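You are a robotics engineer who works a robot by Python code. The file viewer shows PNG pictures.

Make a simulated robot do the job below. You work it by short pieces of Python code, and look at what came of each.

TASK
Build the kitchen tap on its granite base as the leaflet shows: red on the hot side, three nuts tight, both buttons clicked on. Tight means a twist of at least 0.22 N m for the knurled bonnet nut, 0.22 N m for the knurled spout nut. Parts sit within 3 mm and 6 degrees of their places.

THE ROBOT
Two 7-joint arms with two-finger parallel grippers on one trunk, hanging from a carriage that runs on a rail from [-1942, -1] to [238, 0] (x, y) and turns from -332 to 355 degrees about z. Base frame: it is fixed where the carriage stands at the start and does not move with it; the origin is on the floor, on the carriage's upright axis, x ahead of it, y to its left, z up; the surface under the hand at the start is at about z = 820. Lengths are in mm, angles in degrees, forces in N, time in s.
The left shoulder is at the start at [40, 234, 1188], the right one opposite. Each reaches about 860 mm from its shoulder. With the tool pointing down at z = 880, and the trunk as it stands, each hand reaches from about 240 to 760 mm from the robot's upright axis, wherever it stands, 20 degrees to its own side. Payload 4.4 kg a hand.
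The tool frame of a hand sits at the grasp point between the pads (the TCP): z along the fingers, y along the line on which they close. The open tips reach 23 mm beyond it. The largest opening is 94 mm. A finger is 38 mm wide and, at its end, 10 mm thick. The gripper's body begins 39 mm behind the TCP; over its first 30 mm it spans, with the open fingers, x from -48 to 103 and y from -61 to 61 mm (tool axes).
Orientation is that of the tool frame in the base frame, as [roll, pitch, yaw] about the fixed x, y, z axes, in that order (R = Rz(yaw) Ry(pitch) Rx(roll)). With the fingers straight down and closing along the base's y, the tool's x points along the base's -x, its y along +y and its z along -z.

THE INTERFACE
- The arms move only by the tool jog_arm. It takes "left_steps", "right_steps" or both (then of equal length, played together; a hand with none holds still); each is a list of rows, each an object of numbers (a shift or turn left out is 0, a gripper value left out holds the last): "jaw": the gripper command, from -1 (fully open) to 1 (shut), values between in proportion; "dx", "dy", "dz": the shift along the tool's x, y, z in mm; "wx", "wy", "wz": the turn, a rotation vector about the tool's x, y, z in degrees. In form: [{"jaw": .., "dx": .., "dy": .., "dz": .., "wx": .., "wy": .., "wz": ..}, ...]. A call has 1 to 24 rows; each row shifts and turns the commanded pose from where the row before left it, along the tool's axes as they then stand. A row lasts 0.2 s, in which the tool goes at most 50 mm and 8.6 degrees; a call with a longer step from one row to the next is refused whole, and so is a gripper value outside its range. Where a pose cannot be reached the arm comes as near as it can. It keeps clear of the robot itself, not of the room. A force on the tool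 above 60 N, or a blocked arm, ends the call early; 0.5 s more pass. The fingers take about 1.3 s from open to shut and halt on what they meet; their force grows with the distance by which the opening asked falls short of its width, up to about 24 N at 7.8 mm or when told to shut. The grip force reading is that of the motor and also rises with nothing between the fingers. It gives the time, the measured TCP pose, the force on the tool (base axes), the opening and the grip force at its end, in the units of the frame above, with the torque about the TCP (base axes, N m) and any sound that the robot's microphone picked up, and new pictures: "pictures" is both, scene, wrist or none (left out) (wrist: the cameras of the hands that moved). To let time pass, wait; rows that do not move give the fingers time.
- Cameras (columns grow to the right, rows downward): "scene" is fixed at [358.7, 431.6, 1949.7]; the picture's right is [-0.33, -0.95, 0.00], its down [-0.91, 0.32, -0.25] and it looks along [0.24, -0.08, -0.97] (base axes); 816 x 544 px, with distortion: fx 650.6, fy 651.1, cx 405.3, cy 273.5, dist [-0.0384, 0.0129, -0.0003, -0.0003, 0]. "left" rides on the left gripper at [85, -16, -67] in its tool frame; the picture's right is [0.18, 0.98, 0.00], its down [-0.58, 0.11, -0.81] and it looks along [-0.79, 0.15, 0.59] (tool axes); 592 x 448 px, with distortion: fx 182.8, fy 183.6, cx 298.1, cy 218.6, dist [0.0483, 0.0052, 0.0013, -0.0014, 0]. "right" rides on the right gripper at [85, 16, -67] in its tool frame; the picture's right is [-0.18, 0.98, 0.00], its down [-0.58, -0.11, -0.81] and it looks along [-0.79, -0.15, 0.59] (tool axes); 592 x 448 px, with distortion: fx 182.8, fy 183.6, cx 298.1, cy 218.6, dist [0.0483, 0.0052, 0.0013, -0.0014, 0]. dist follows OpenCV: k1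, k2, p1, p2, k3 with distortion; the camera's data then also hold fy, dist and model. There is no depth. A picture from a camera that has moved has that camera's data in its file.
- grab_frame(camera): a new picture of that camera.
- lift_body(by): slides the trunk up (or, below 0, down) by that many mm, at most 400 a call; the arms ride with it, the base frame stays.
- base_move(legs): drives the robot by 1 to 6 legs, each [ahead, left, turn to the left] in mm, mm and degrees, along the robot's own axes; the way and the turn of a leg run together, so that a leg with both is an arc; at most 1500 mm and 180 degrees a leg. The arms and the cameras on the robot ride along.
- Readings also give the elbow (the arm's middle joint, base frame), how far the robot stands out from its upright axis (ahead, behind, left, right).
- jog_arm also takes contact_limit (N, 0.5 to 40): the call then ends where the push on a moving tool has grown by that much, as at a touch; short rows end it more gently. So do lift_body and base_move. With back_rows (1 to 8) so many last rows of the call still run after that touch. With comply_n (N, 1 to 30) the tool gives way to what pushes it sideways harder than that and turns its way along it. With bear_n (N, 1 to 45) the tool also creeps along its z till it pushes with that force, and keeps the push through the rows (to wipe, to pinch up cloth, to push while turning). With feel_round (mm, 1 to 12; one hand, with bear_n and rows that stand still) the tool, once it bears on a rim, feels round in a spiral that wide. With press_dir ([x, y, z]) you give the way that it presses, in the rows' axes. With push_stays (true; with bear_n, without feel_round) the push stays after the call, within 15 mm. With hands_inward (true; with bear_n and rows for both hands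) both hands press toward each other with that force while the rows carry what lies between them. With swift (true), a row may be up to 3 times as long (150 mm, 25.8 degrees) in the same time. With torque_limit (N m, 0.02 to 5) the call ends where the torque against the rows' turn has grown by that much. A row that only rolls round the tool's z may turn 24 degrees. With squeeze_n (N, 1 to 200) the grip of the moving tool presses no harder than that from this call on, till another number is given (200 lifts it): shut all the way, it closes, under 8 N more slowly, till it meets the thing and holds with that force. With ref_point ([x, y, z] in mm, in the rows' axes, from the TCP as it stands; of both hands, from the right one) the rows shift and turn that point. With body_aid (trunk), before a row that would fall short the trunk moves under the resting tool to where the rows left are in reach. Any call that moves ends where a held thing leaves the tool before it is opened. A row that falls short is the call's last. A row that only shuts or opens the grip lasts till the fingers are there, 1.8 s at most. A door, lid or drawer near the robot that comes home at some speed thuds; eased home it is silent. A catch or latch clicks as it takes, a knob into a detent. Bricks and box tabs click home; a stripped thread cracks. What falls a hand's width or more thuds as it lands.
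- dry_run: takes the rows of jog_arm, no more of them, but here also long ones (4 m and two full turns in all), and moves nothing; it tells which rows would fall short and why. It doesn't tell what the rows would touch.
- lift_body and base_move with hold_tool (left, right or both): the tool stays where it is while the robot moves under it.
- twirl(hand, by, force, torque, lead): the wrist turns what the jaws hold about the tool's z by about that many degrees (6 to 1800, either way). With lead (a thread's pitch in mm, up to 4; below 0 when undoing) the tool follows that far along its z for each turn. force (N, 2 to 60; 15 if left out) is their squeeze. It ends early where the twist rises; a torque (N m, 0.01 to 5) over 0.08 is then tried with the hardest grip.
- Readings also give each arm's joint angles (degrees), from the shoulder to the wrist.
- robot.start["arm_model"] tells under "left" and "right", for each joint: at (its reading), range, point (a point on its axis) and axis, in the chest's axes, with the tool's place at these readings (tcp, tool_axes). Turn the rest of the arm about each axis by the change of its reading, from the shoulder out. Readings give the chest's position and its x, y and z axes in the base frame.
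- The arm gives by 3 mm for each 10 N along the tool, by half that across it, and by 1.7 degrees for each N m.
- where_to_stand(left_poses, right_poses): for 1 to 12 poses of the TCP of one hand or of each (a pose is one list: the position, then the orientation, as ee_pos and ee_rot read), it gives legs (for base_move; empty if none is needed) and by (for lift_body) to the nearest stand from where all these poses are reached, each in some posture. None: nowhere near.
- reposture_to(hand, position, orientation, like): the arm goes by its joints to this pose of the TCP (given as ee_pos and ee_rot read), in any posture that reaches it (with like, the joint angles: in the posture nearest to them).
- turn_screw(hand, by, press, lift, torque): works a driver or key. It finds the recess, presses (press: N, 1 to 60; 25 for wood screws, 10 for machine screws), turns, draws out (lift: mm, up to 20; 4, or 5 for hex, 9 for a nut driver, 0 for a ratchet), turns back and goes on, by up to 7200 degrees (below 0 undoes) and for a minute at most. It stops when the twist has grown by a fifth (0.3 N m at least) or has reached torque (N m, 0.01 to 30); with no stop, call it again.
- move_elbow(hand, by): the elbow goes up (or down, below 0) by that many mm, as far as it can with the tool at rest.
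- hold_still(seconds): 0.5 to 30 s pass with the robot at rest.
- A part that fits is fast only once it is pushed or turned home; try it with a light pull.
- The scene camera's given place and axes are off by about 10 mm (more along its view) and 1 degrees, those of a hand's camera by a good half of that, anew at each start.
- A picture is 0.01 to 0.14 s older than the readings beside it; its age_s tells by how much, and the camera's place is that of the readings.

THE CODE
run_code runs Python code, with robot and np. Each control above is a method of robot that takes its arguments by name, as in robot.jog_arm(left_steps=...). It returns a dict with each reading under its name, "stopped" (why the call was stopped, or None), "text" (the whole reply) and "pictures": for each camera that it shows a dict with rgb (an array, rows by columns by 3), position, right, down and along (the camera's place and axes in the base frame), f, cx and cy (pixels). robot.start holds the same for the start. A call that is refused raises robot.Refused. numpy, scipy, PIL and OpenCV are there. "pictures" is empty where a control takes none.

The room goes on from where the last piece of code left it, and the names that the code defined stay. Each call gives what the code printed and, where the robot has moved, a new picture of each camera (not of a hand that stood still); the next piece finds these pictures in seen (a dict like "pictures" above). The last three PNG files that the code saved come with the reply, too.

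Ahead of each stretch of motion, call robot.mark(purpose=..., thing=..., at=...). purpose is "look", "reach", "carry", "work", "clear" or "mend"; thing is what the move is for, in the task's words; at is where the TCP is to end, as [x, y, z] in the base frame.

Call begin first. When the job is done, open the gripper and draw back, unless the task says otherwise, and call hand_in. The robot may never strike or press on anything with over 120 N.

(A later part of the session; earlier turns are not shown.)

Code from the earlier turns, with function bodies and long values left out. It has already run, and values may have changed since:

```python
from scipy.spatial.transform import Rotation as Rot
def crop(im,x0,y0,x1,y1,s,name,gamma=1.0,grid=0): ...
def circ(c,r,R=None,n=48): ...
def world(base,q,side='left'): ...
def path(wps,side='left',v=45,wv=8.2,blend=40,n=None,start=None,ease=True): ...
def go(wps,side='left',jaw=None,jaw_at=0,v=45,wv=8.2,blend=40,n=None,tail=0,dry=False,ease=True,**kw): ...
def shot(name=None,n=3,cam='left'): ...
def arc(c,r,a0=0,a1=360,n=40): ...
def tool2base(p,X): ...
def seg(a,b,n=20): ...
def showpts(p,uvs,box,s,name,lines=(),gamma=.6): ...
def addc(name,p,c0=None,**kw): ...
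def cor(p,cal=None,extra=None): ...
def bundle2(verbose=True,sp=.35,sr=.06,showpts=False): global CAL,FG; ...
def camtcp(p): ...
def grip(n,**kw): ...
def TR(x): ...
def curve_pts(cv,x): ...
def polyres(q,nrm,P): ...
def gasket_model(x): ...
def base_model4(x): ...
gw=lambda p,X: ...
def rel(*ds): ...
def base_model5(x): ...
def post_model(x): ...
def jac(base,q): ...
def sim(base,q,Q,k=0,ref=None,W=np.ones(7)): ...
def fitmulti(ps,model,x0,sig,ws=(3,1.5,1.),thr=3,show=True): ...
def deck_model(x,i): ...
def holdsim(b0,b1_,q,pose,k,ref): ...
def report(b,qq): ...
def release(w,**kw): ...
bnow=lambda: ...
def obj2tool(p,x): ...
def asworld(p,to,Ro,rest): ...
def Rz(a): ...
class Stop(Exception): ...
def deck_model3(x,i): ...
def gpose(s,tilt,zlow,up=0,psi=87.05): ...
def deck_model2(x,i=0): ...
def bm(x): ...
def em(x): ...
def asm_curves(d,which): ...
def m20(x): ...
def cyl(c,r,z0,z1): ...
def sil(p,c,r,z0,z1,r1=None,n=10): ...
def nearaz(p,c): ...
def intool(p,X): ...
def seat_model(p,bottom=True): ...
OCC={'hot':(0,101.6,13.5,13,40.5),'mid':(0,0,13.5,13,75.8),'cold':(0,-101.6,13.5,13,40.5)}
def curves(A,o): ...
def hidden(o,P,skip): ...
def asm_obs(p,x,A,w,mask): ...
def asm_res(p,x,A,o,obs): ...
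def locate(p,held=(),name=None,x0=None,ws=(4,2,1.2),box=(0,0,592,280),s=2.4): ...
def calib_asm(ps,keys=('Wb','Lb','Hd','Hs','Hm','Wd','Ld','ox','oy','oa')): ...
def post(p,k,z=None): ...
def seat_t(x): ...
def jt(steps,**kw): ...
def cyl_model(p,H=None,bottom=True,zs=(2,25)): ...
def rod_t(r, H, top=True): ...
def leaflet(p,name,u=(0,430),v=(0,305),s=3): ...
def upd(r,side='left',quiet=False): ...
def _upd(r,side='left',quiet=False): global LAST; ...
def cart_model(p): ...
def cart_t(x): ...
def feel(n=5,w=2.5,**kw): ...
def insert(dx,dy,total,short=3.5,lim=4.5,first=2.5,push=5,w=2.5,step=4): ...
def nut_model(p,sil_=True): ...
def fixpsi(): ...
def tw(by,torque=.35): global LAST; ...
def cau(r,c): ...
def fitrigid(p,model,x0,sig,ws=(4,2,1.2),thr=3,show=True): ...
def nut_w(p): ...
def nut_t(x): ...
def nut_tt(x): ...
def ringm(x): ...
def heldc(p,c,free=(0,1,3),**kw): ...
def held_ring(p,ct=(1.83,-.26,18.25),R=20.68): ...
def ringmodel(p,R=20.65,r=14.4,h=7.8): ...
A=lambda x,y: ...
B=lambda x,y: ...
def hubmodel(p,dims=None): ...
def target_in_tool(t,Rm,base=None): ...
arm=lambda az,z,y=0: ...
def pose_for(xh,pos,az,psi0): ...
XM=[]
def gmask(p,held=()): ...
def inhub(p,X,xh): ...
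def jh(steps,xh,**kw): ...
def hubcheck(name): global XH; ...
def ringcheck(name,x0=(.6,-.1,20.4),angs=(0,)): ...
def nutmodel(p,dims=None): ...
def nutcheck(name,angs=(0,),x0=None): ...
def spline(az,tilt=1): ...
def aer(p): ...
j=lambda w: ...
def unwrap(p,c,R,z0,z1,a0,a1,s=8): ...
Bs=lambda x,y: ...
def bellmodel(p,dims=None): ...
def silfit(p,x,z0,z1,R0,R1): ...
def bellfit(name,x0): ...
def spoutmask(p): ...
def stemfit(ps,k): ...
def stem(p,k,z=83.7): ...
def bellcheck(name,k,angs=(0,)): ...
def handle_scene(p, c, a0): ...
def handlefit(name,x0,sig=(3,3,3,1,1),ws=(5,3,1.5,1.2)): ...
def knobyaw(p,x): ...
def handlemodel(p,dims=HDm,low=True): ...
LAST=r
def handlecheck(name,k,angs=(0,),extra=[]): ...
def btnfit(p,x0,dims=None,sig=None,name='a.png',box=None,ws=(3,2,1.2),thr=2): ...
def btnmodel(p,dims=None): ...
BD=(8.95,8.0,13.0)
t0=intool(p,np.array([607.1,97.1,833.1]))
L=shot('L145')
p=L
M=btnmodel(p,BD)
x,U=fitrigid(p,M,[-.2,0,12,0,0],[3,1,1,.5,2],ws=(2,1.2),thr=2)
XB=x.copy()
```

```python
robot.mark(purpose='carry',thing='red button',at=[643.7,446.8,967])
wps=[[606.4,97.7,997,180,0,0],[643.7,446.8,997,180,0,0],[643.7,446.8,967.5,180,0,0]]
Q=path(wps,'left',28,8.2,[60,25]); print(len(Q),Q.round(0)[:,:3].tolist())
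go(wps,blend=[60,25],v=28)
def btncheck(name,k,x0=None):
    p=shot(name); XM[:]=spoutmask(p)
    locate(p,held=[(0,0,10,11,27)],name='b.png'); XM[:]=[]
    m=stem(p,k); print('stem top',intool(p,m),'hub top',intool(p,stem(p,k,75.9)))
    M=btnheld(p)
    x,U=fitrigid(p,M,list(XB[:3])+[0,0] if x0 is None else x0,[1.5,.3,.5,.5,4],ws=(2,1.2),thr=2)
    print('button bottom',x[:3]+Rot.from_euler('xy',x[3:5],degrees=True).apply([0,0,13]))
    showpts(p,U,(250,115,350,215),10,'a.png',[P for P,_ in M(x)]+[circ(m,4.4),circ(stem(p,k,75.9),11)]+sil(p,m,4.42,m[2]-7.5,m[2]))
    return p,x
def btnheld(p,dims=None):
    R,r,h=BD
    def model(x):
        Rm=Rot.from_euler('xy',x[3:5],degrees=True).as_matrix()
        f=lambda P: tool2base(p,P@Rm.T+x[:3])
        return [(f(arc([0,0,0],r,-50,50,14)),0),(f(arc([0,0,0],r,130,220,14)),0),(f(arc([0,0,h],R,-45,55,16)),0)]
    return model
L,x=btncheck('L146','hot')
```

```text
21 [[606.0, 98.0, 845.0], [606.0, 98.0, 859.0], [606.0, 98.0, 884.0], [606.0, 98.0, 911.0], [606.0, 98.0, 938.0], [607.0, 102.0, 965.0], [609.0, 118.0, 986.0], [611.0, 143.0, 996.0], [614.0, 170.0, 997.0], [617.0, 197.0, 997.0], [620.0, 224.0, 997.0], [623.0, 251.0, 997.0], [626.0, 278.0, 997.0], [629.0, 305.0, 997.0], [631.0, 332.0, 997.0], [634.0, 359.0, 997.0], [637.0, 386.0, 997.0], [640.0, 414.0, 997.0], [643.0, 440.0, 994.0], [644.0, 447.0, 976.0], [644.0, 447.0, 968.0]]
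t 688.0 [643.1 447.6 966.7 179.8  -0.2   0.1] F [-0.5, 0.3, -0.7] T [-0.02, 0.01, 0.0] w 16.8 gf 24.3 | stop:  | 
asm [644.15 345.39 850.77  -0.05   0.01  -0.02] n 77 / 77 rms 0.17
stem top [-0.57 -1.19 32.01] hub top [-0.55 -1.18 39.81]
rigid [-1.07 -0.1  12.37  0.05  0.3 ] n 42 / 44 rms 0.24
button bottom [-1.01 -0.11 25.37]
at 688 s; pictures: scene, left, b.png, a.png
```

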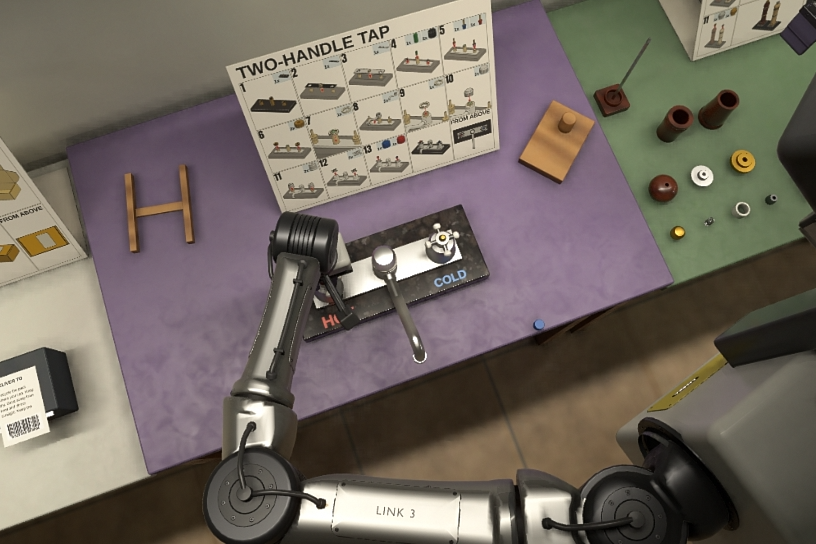

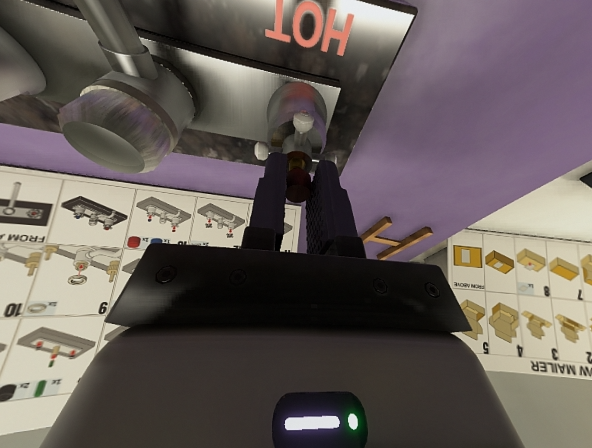

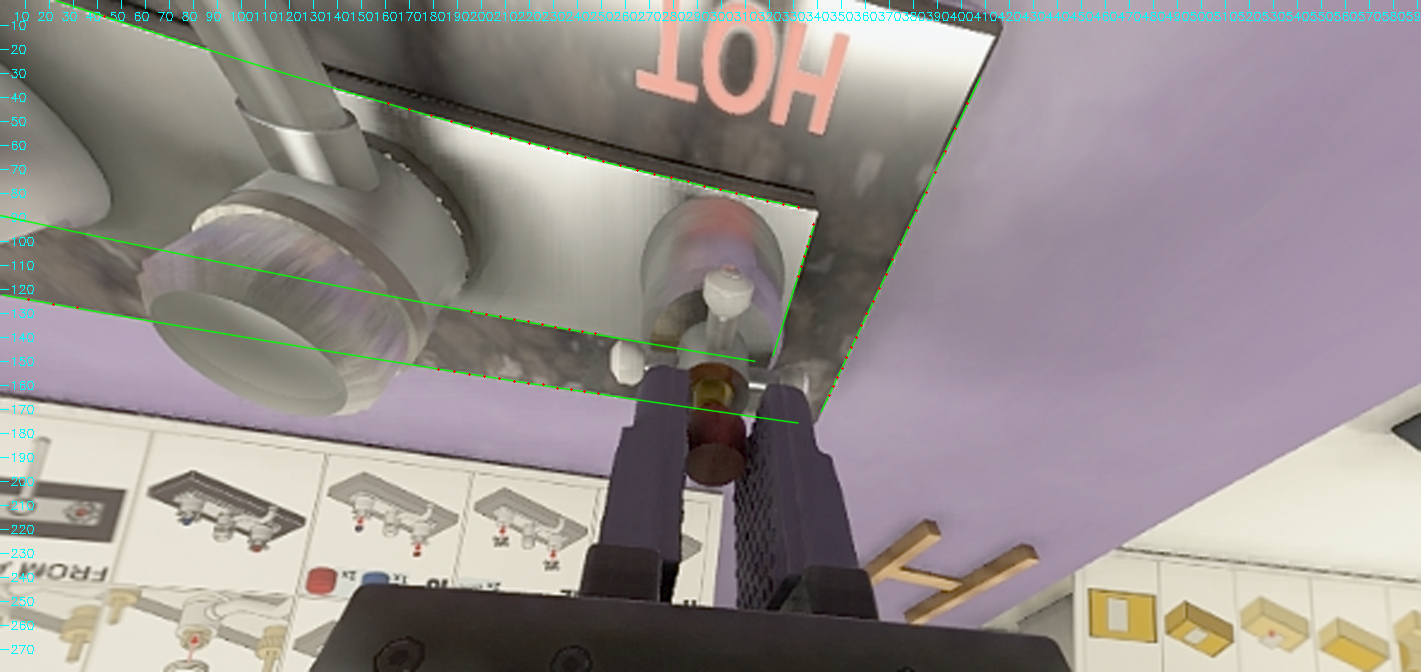

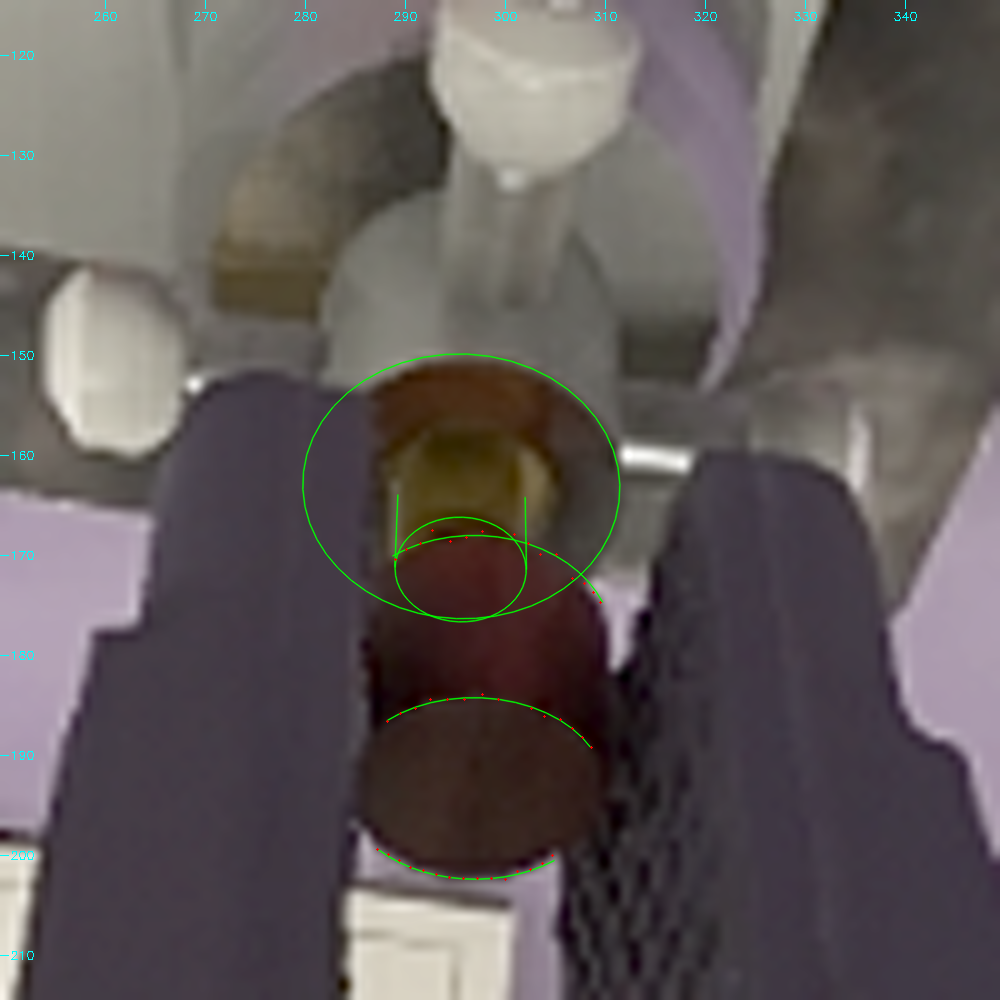

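```python
jt([(0.35,-1.1,4.6,2)])
L,x=btncheck('L147','hot')
```

```text
t 688.6 [644.4 446.8 963.2 179.8  -0.2   0.1] F [0.0, 0.7, 0.5] T [0.0, -0.01, -0.01] w 16.8 gf 23.7 | stop:  | 
asm [644.25 345.65 851.18  -0.08   0.    -0.03] n 77 / 77 rms 0.15
stem top [-0.87 -0.09 27.95] hub top [-0.85 -0.09 35.75]
rigid [-1.09 -0.06 12.36  0.01  0.26] n 46 / 47 rms 0.19
button bottom [-1.03 -0.06 25.36]
at 689 s; pictures: scene, left, b.png, a.png
```

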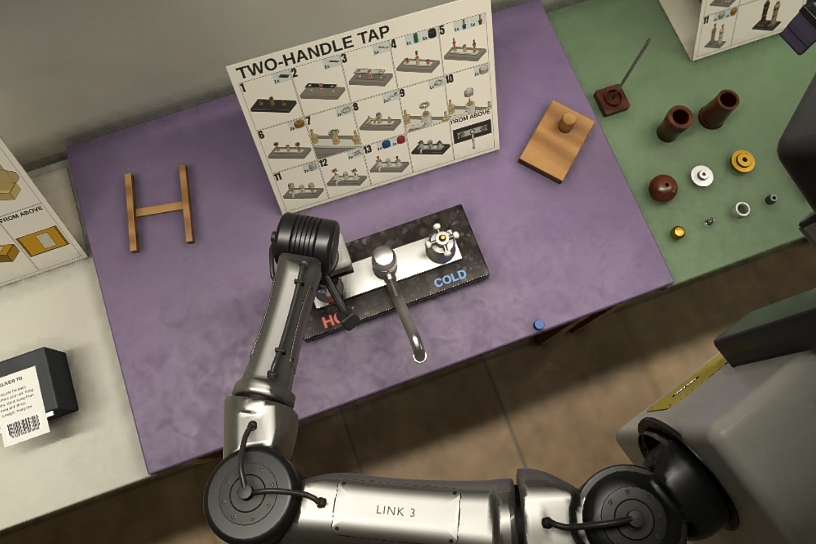

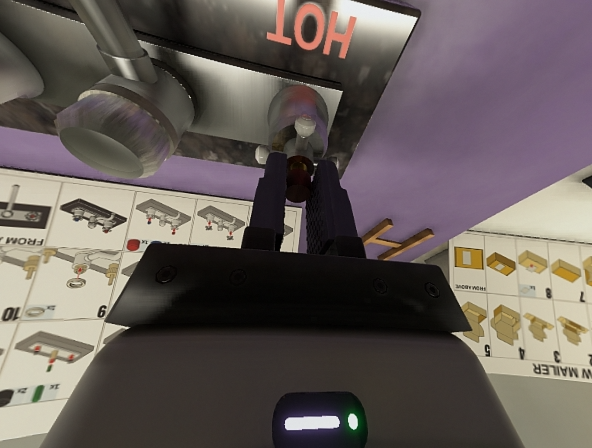

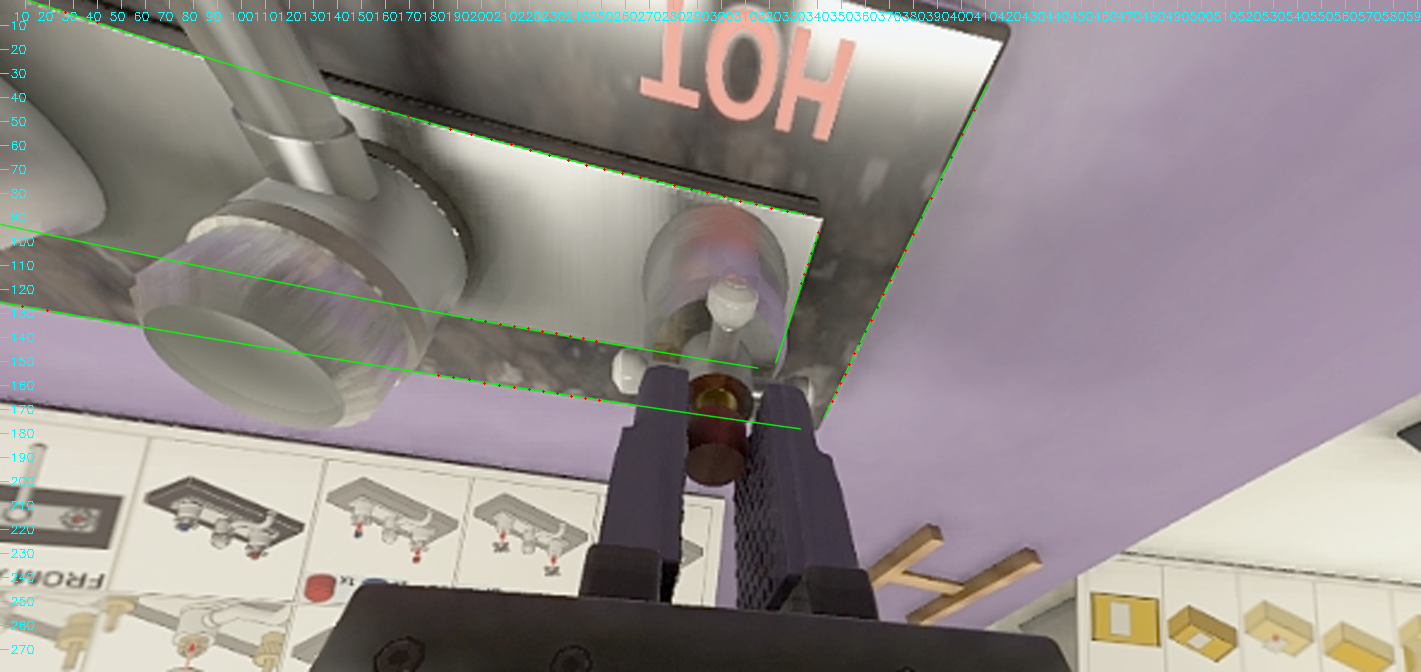

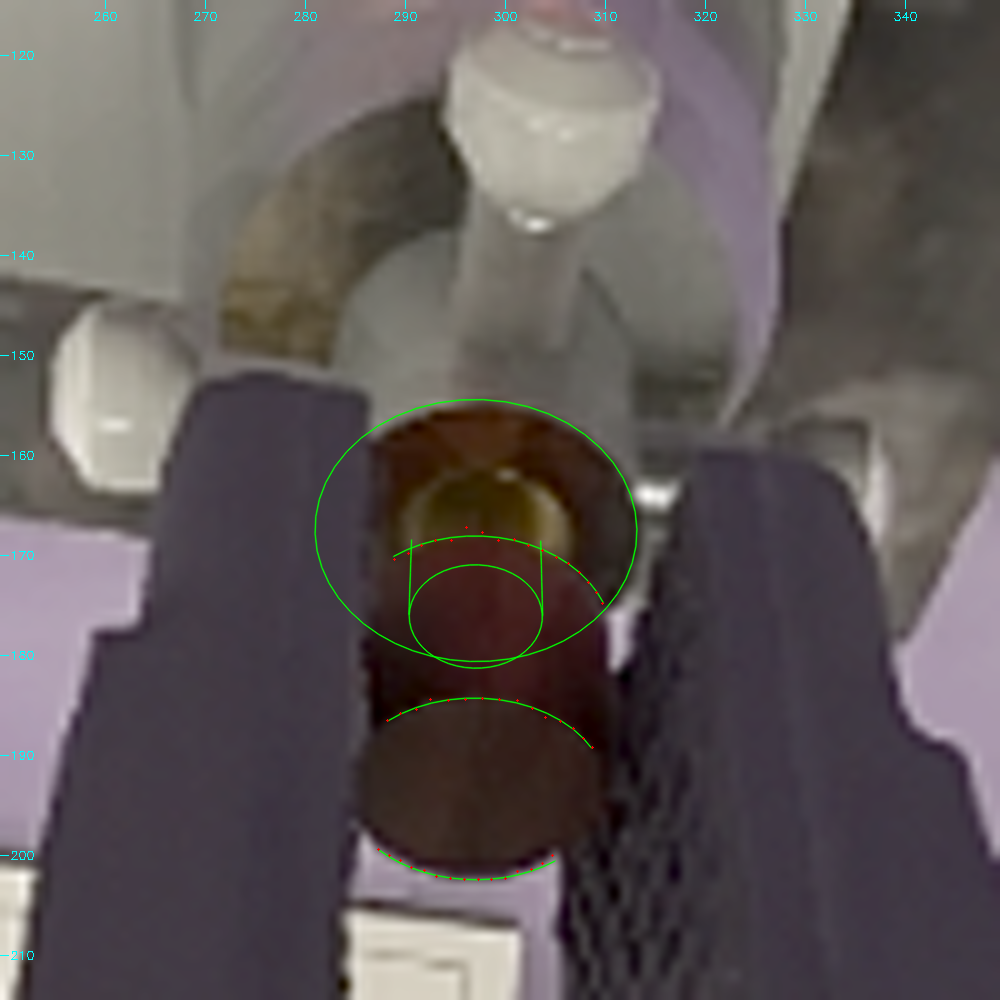

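```python
robot.mark(purpose='work',thing='red button',at=[644.4,446.8,952])
jt([(0.1,0,12,10)],contact_limit=6)
print(LAST['text'][:1500])
L,x=btncheck('L148','hot')
```

```text
t 690.3 [643.4 447.4 958.3 179.8  -0.1  -0. ] F [-0.7, 0.7, -0.4] T [0.0, -0.01, 0.0] w 16.8 gf 24.2 | stop: stopped in row 6 (left hand): the force on the tool changed by as much as was asked | 
t: 690.3
left_ee_pos: [643.4, 447.4, 958.3]
left_ee_rot: [180.0, 0.1, 179.8]
left_force: [-0.7, 0.7, -0.4]
left_wrist_torque: [0.0, -0.01, 0.0]
left_grip_width: 16.8
left_gripper_force: 24.2
left_joint angles: [76.7, 56.3, -94.2, 100.2, 79.8, -76.3, 30.1]
left_elbow: [356.0, 579.9, 1203.0]
right_ee_pos: [671.1, -275.9, 1241.7]
right_ee_rot: [-180.0, 0.1, -165.1]
right_force: [0.2, -0.4, -0.1]
right_wrist_torque: [-0.01, -0.01, 0.03]
right_grip_width: 94.0
right_gripper_force: 0.2
right_joint angles: [102.1, 79.4, -75.8, 126.8, -71.9, 109.2, -129.2]
right_elbow: [518.9, -540.9, 1287.5]
left joints allow a turn about the tool's z of: [200.0, -140.0]
trunk travel left (down, up): [-396.0, 374.0]
robot x, y, heading: [237.6, -1.2, 14.8]
stands out: [565.0, 94.0, 601.0, 670.0]
chest position: [234.3, -0.2, 1259.5]
chest axes: [[0.9661, 0.2583, -0.0001], [-0.2583, 0.9661, 0.0], [0.0001, 0.0, 1.0]]
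stopped in row 6 (left hand): the force on the tool changed by as much as was asked; the commanded pose now lies on the row's line, as far along as the tool got
asm [643.9  345.04 851.32  -0.07  -0.01   0.  ] n 78 / 78 rms 0.14
stem top [-1.16  0.27 24.29] hub top [-1.15  0.28 32.09]
rigid [-0.97 -0.09 12.29  0.01  0.41] n 43 / 45 rms 0.21
button bottom [-0.88 -0.09 25.29]
at 690 s; pictures: scene, left, b.png, a.png
```

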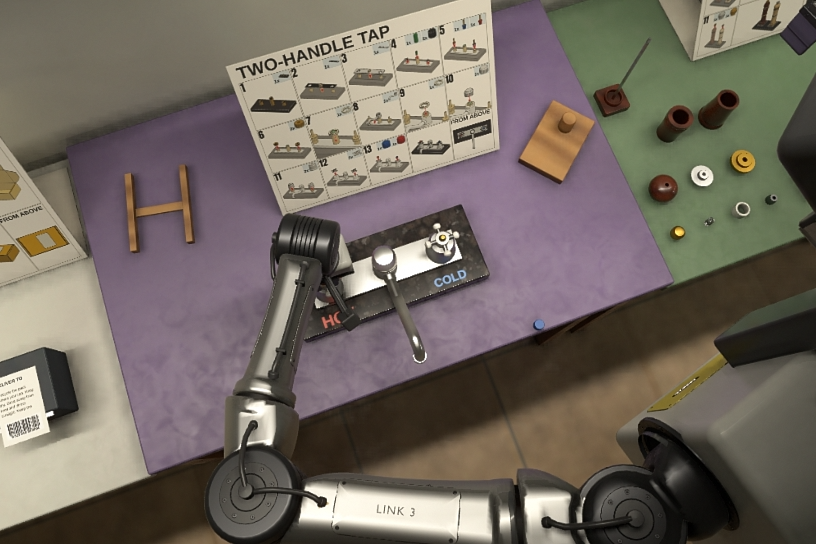

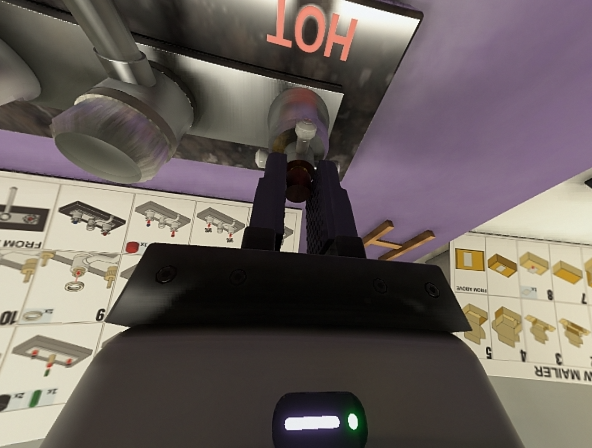

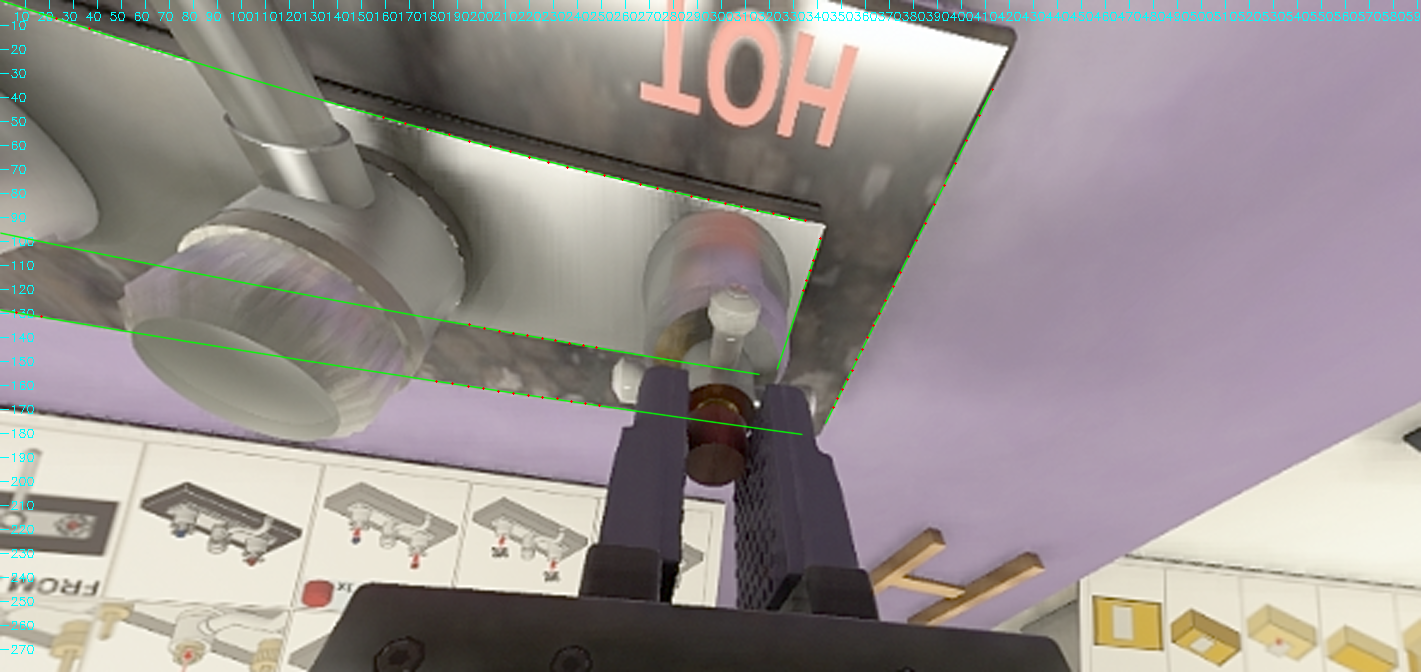

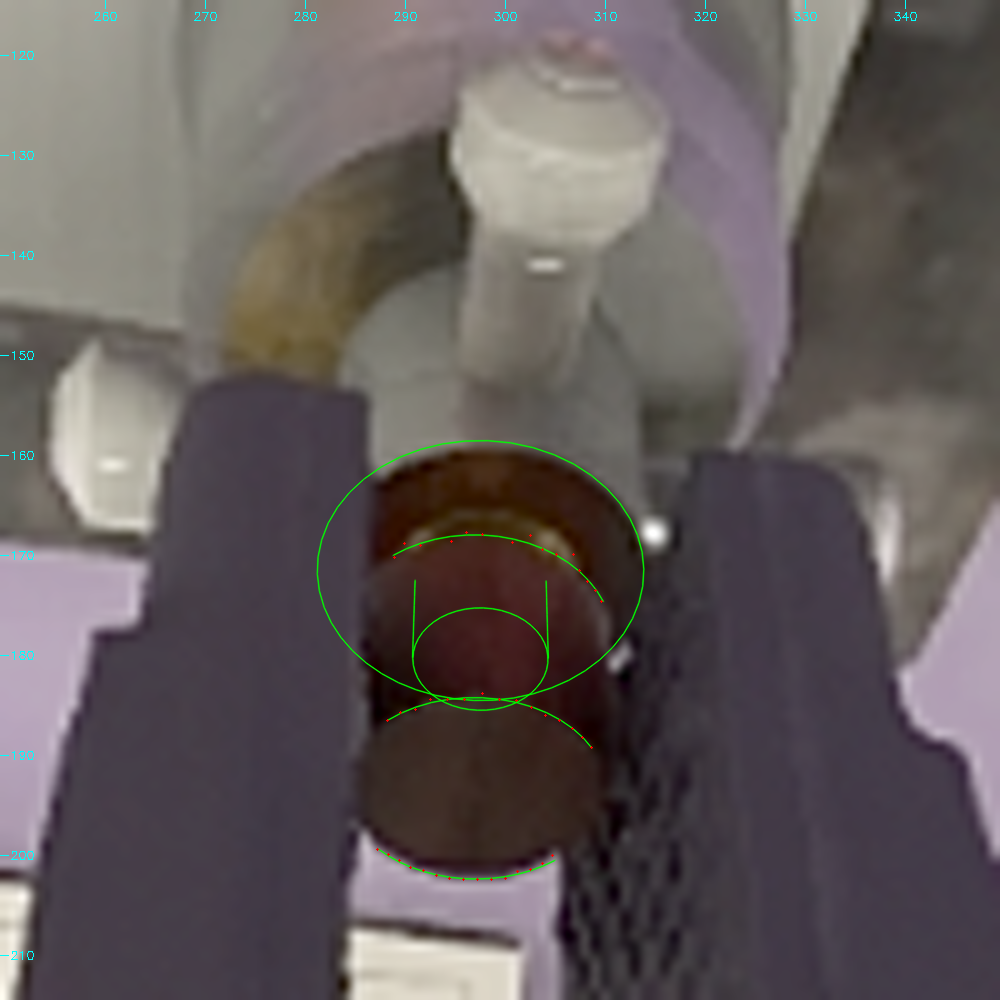

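```python
jt([(-0.15,0.3,1.0,1),(0,0,14,12)],contact_limit=18)
L,x=btncheck('L149','hot')
```

```text
t 693.2 [642.6 447.1 953.  179.8  -0.1  -0. ] F [-2.6, -0.6, 0.6] T [0.01, 0.05, 0.01] w 16.8 gf 23.9 | stop: stopped in row 12 (left hand): the force on the tool changed by as much as was asked | heard: snap
asm [642.81 345.5  851.09  -0.04   0.04  -0.01] n 74 / 74 rms 0.16
stem top [-1.56  0.24 18.7 ] hub top [-1.56  0.24 26.5 ]
rigid [-1.02 -0.11 12.28  0.05  0.75] n 41 / 43 rms 0.19
button bottom [-0.85 -0.12 25.28]
at 693 s; pictures: scene, left, b.png, a.png
```

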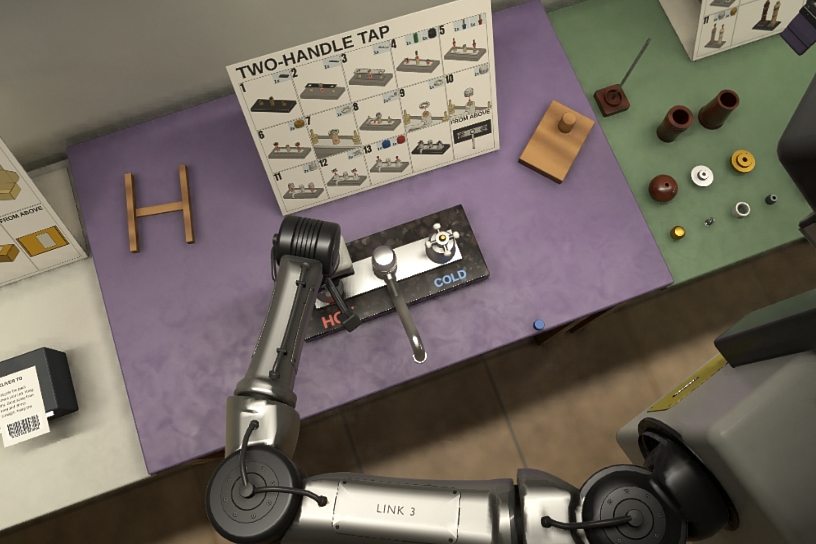

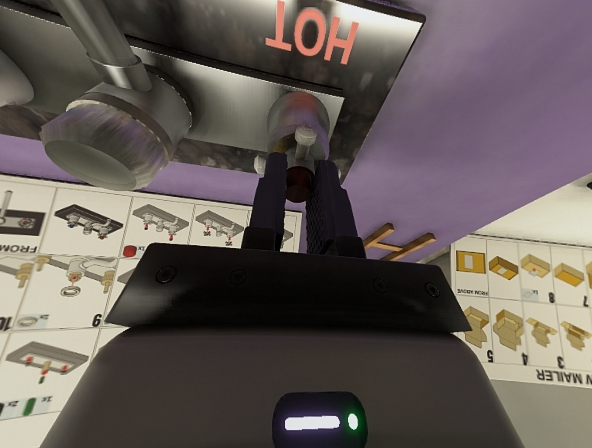

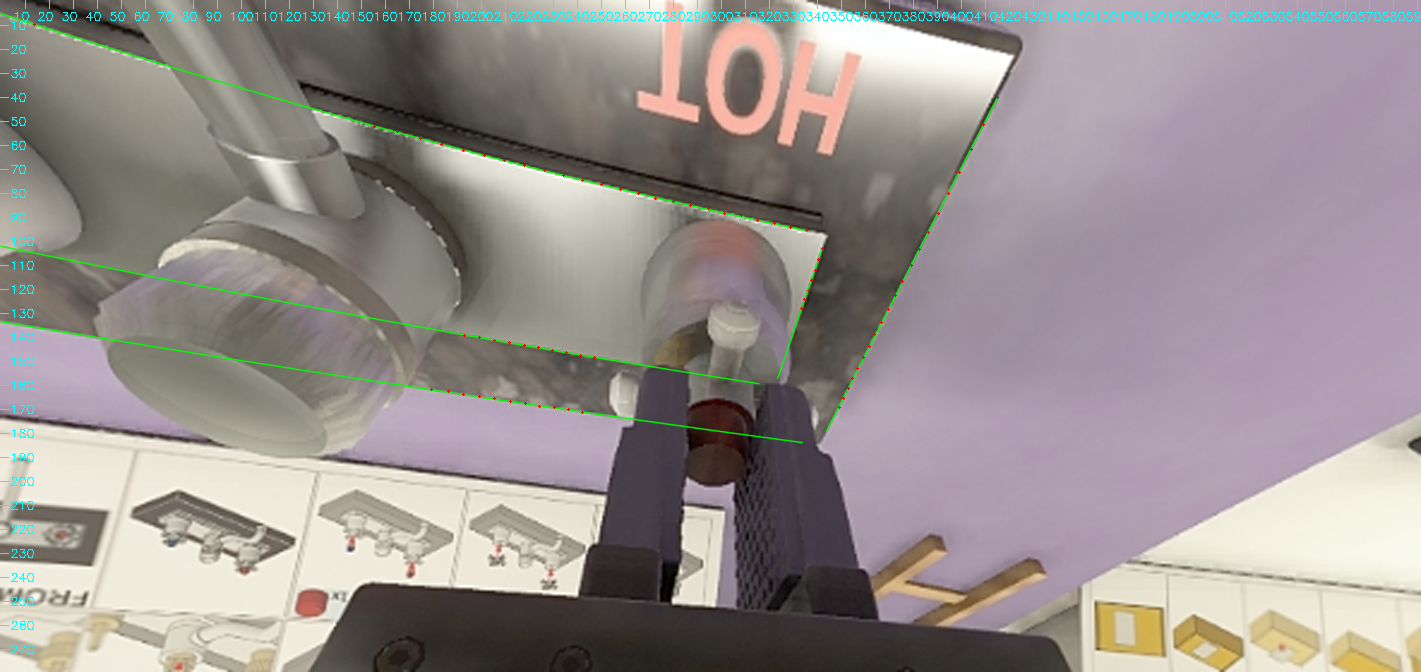

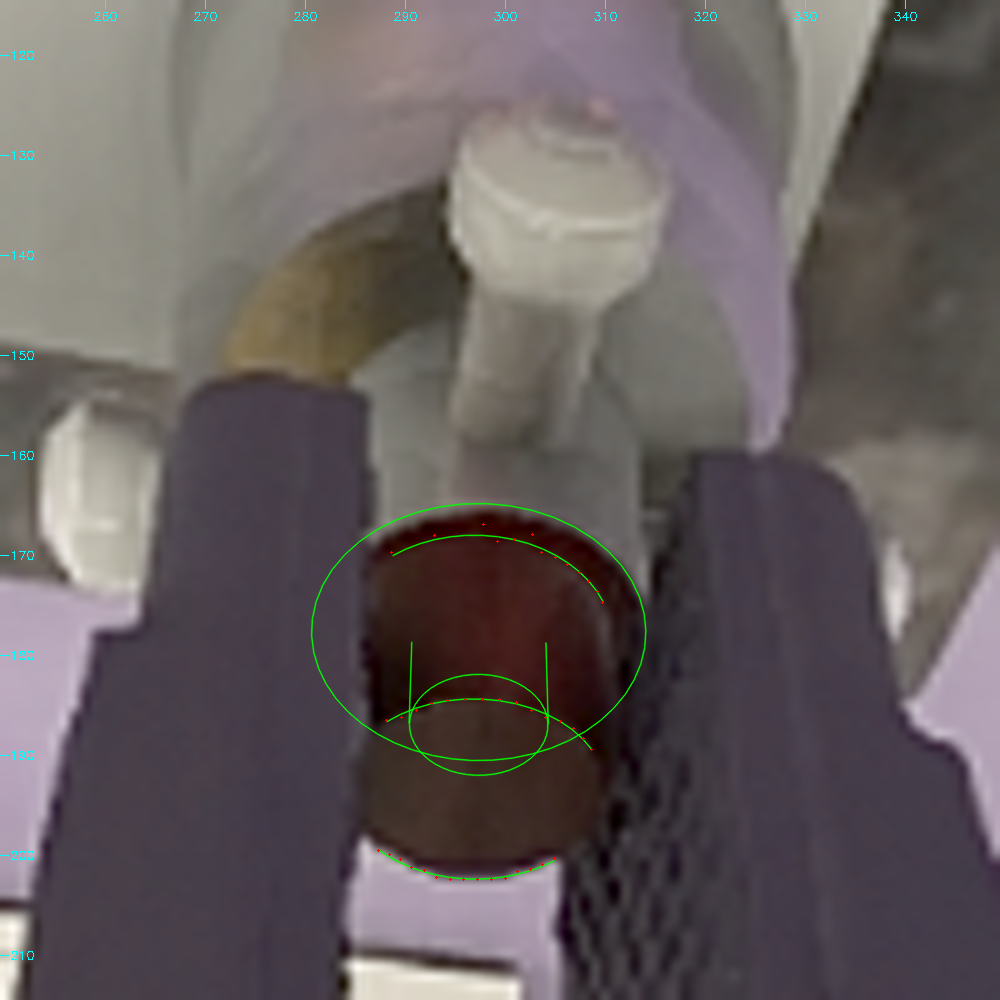

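```python
jt([(0,0,-3,5)],contact_limit=4)
L,x=btncheck('L150','hot')
```

```text
t 694.7 [642.6 447.1 953.  179.8  -0.1  -0. ] F [-2.5, -0.1, -0.4] T [0.05, 0.01, 0.04] w 16.8 gf 24.2 | stop: stopped in row 5 (left hand): the force on the tool changed by as much as was asked | 
asm [642.84 345.39 851.09  -0.03   0.03  -0.02] n 74 / 74 rms 0.16
stem top [-1.53  0.25 18.64] hub top [-1.52  0.25 26.44]
rigid [-1.04 -0.09 12.29  0.04  0.71] n 42 / 44 rms 0.20
button bottom [-0.88 -0.1  25.29]
at 695 s; pictures: scene, b.png, a.png
```

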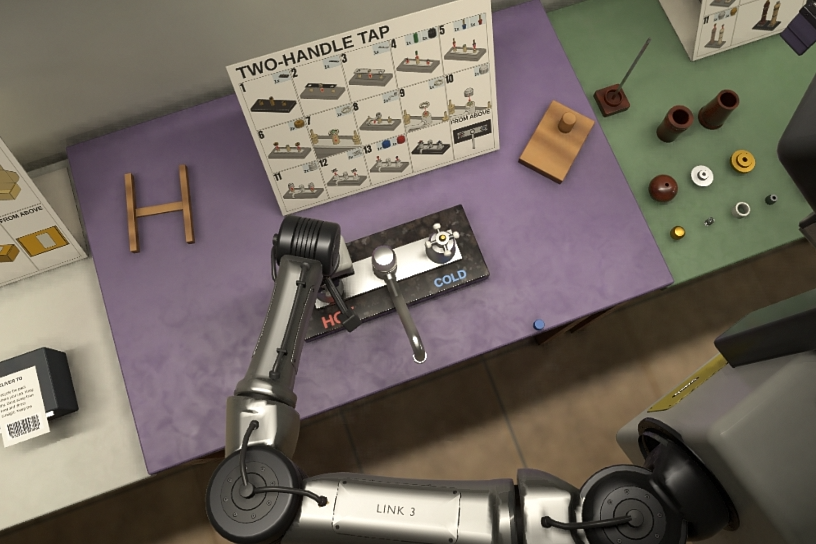

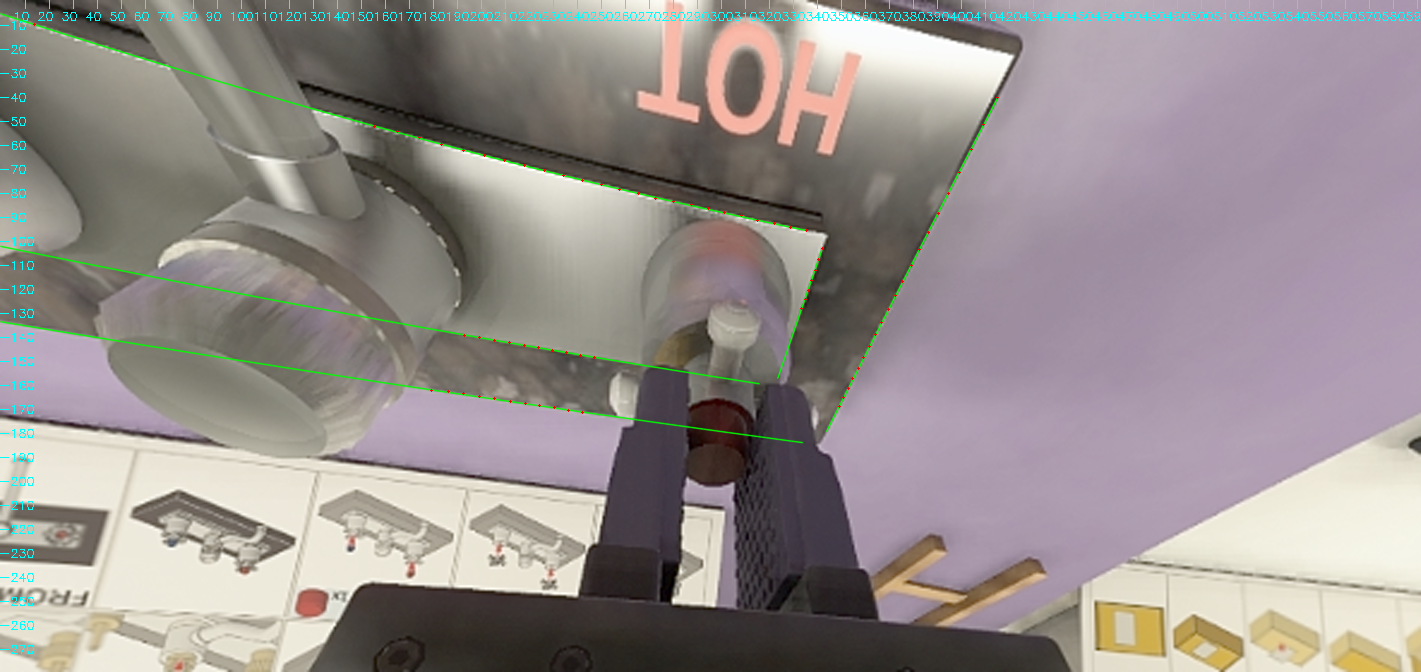

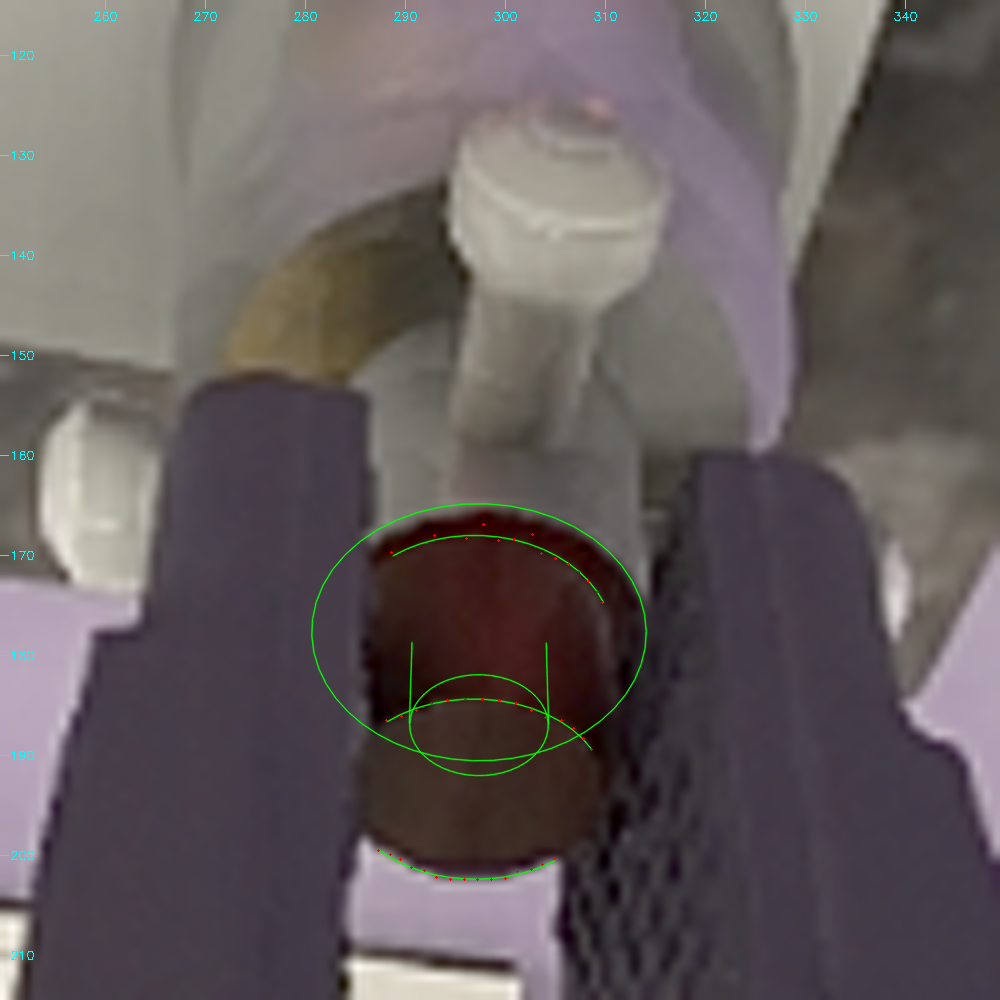

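```python
OCC['hotbt']=(0,101.6,10,76,90)
wps=[[642.6,447.1,1005,180,0,0],[465.8,123.5,1005,180,0,0],[465.8,123.5,890,180,0,0]]
Q=path(wps,'left',42,8.2,[30,60]); print(len(Q),Q.round(0)[:,:3].tolist())
r=go(wps+[[465.8,123.5,845,180,0,0]],blend=[30,60,10],v=42,dry=True)
```

```text
15 [[643.0, 447.0, 953.0], [643.0, 447.0, 973.0], [635.0, 434.0, 1003.0], [616.0, 398.0, 1005.0], [597.0, 363.0, 1005.0], [577.0, 327.0, 1005.0], [558.0, 292.0, 1005.0], [539.0, 257.0, 1005.0], [519.0, 221.0, 1005.0], [500.0, 186.0, 1005.0], [481.0, 151.0, 1000.0], [468.0, 127.0, 972.0], [466.0, 124.0, 932.0], [466.0, 124.0, 902.0], [466.0, 124.0, 890.0]]
15 rows: every row is in reach
at 695 s; pictures: scene
```

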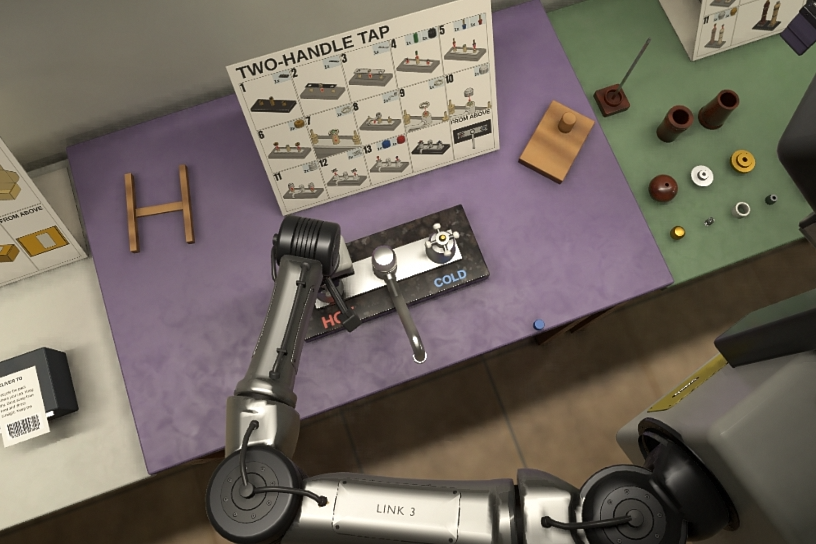

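```python
robot.mark(purpose='clear',thing='red button',at=[642.6,447.1,1000])
upd(robot.jog_arm(left_steps=[{'jaw':j(34)},{'jaw':j(34)}]))
robot.mark(purpose='reach',thing='blue button',at=[465.8,123.5,885])
wps=[[642.6,447.1,1005,180,0,0],[465.8,123.5,1005,180,0,0],[465.8,123.5,885,180,0,0]]
go(wps,blend=[30,60],v=42)
print(LAST['left_elbow'],LAST['left_joint angles'])
print(world(bnow(),np.array(LAST['left_joint angles']),'left')[2].round(0))
L=shot('L151'); p=L; M=btnmodel(p,BD)
t0=intool(p,np.array([465.8,123.5,833.1])); print(t0)
x,U=fitrigid(p,M,list(t0)+[0,0],[3,3,.7,.5,.5],ws=(4,3,2,1.2),thr=2)
print('base',tool2base(p,np.array([x[:3]])))
showpts(p,U,(260,105,340,185),10,'a.png',[P for P,_ in M(x)])
S=shot('S128',3,'scene'); crop(S,270,190,500,380,6,'b.png');
```

```text
t 695.6 [643.5 446.8 952.4 179.8  -0.1  -0. ] F [0.2, -0.2, 0.0] T [0.01, 0.03, 0.01] w 33.9 gf 0.1 | stop:  | 
t 698.8 [466.4 121.8 885.9 179.8  -0.1  -0. ] F [-0.3, 0.6, -0.2] T [-0.04, -0.02, -0.02] w 33.9 gf 0.0 | stop:  | 
[474.5, 444.5, 1091.3] [62.5, 25.4, -107.2, 131.1, 52.1, -86.2, 95.7]
[[ 232.  166. 1259.]
 [ 213.  237. 1259.]
 [ 288.  306. 1212.]
 [ 476.  444. 1089.]
 [ 490.  340. 1063.]
 [ 466.  120. 1048.]
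 [ 467.  120.  993.]]
[-0.59  2.4  52.57]
rigid [ 0.12  2.97 52.98  0.04  0.04] n 65 / 65 rms 0.17
base [[465.09 124.07 832.69]]
at 699 s; pictures: scene, left, a.png, b.png
```

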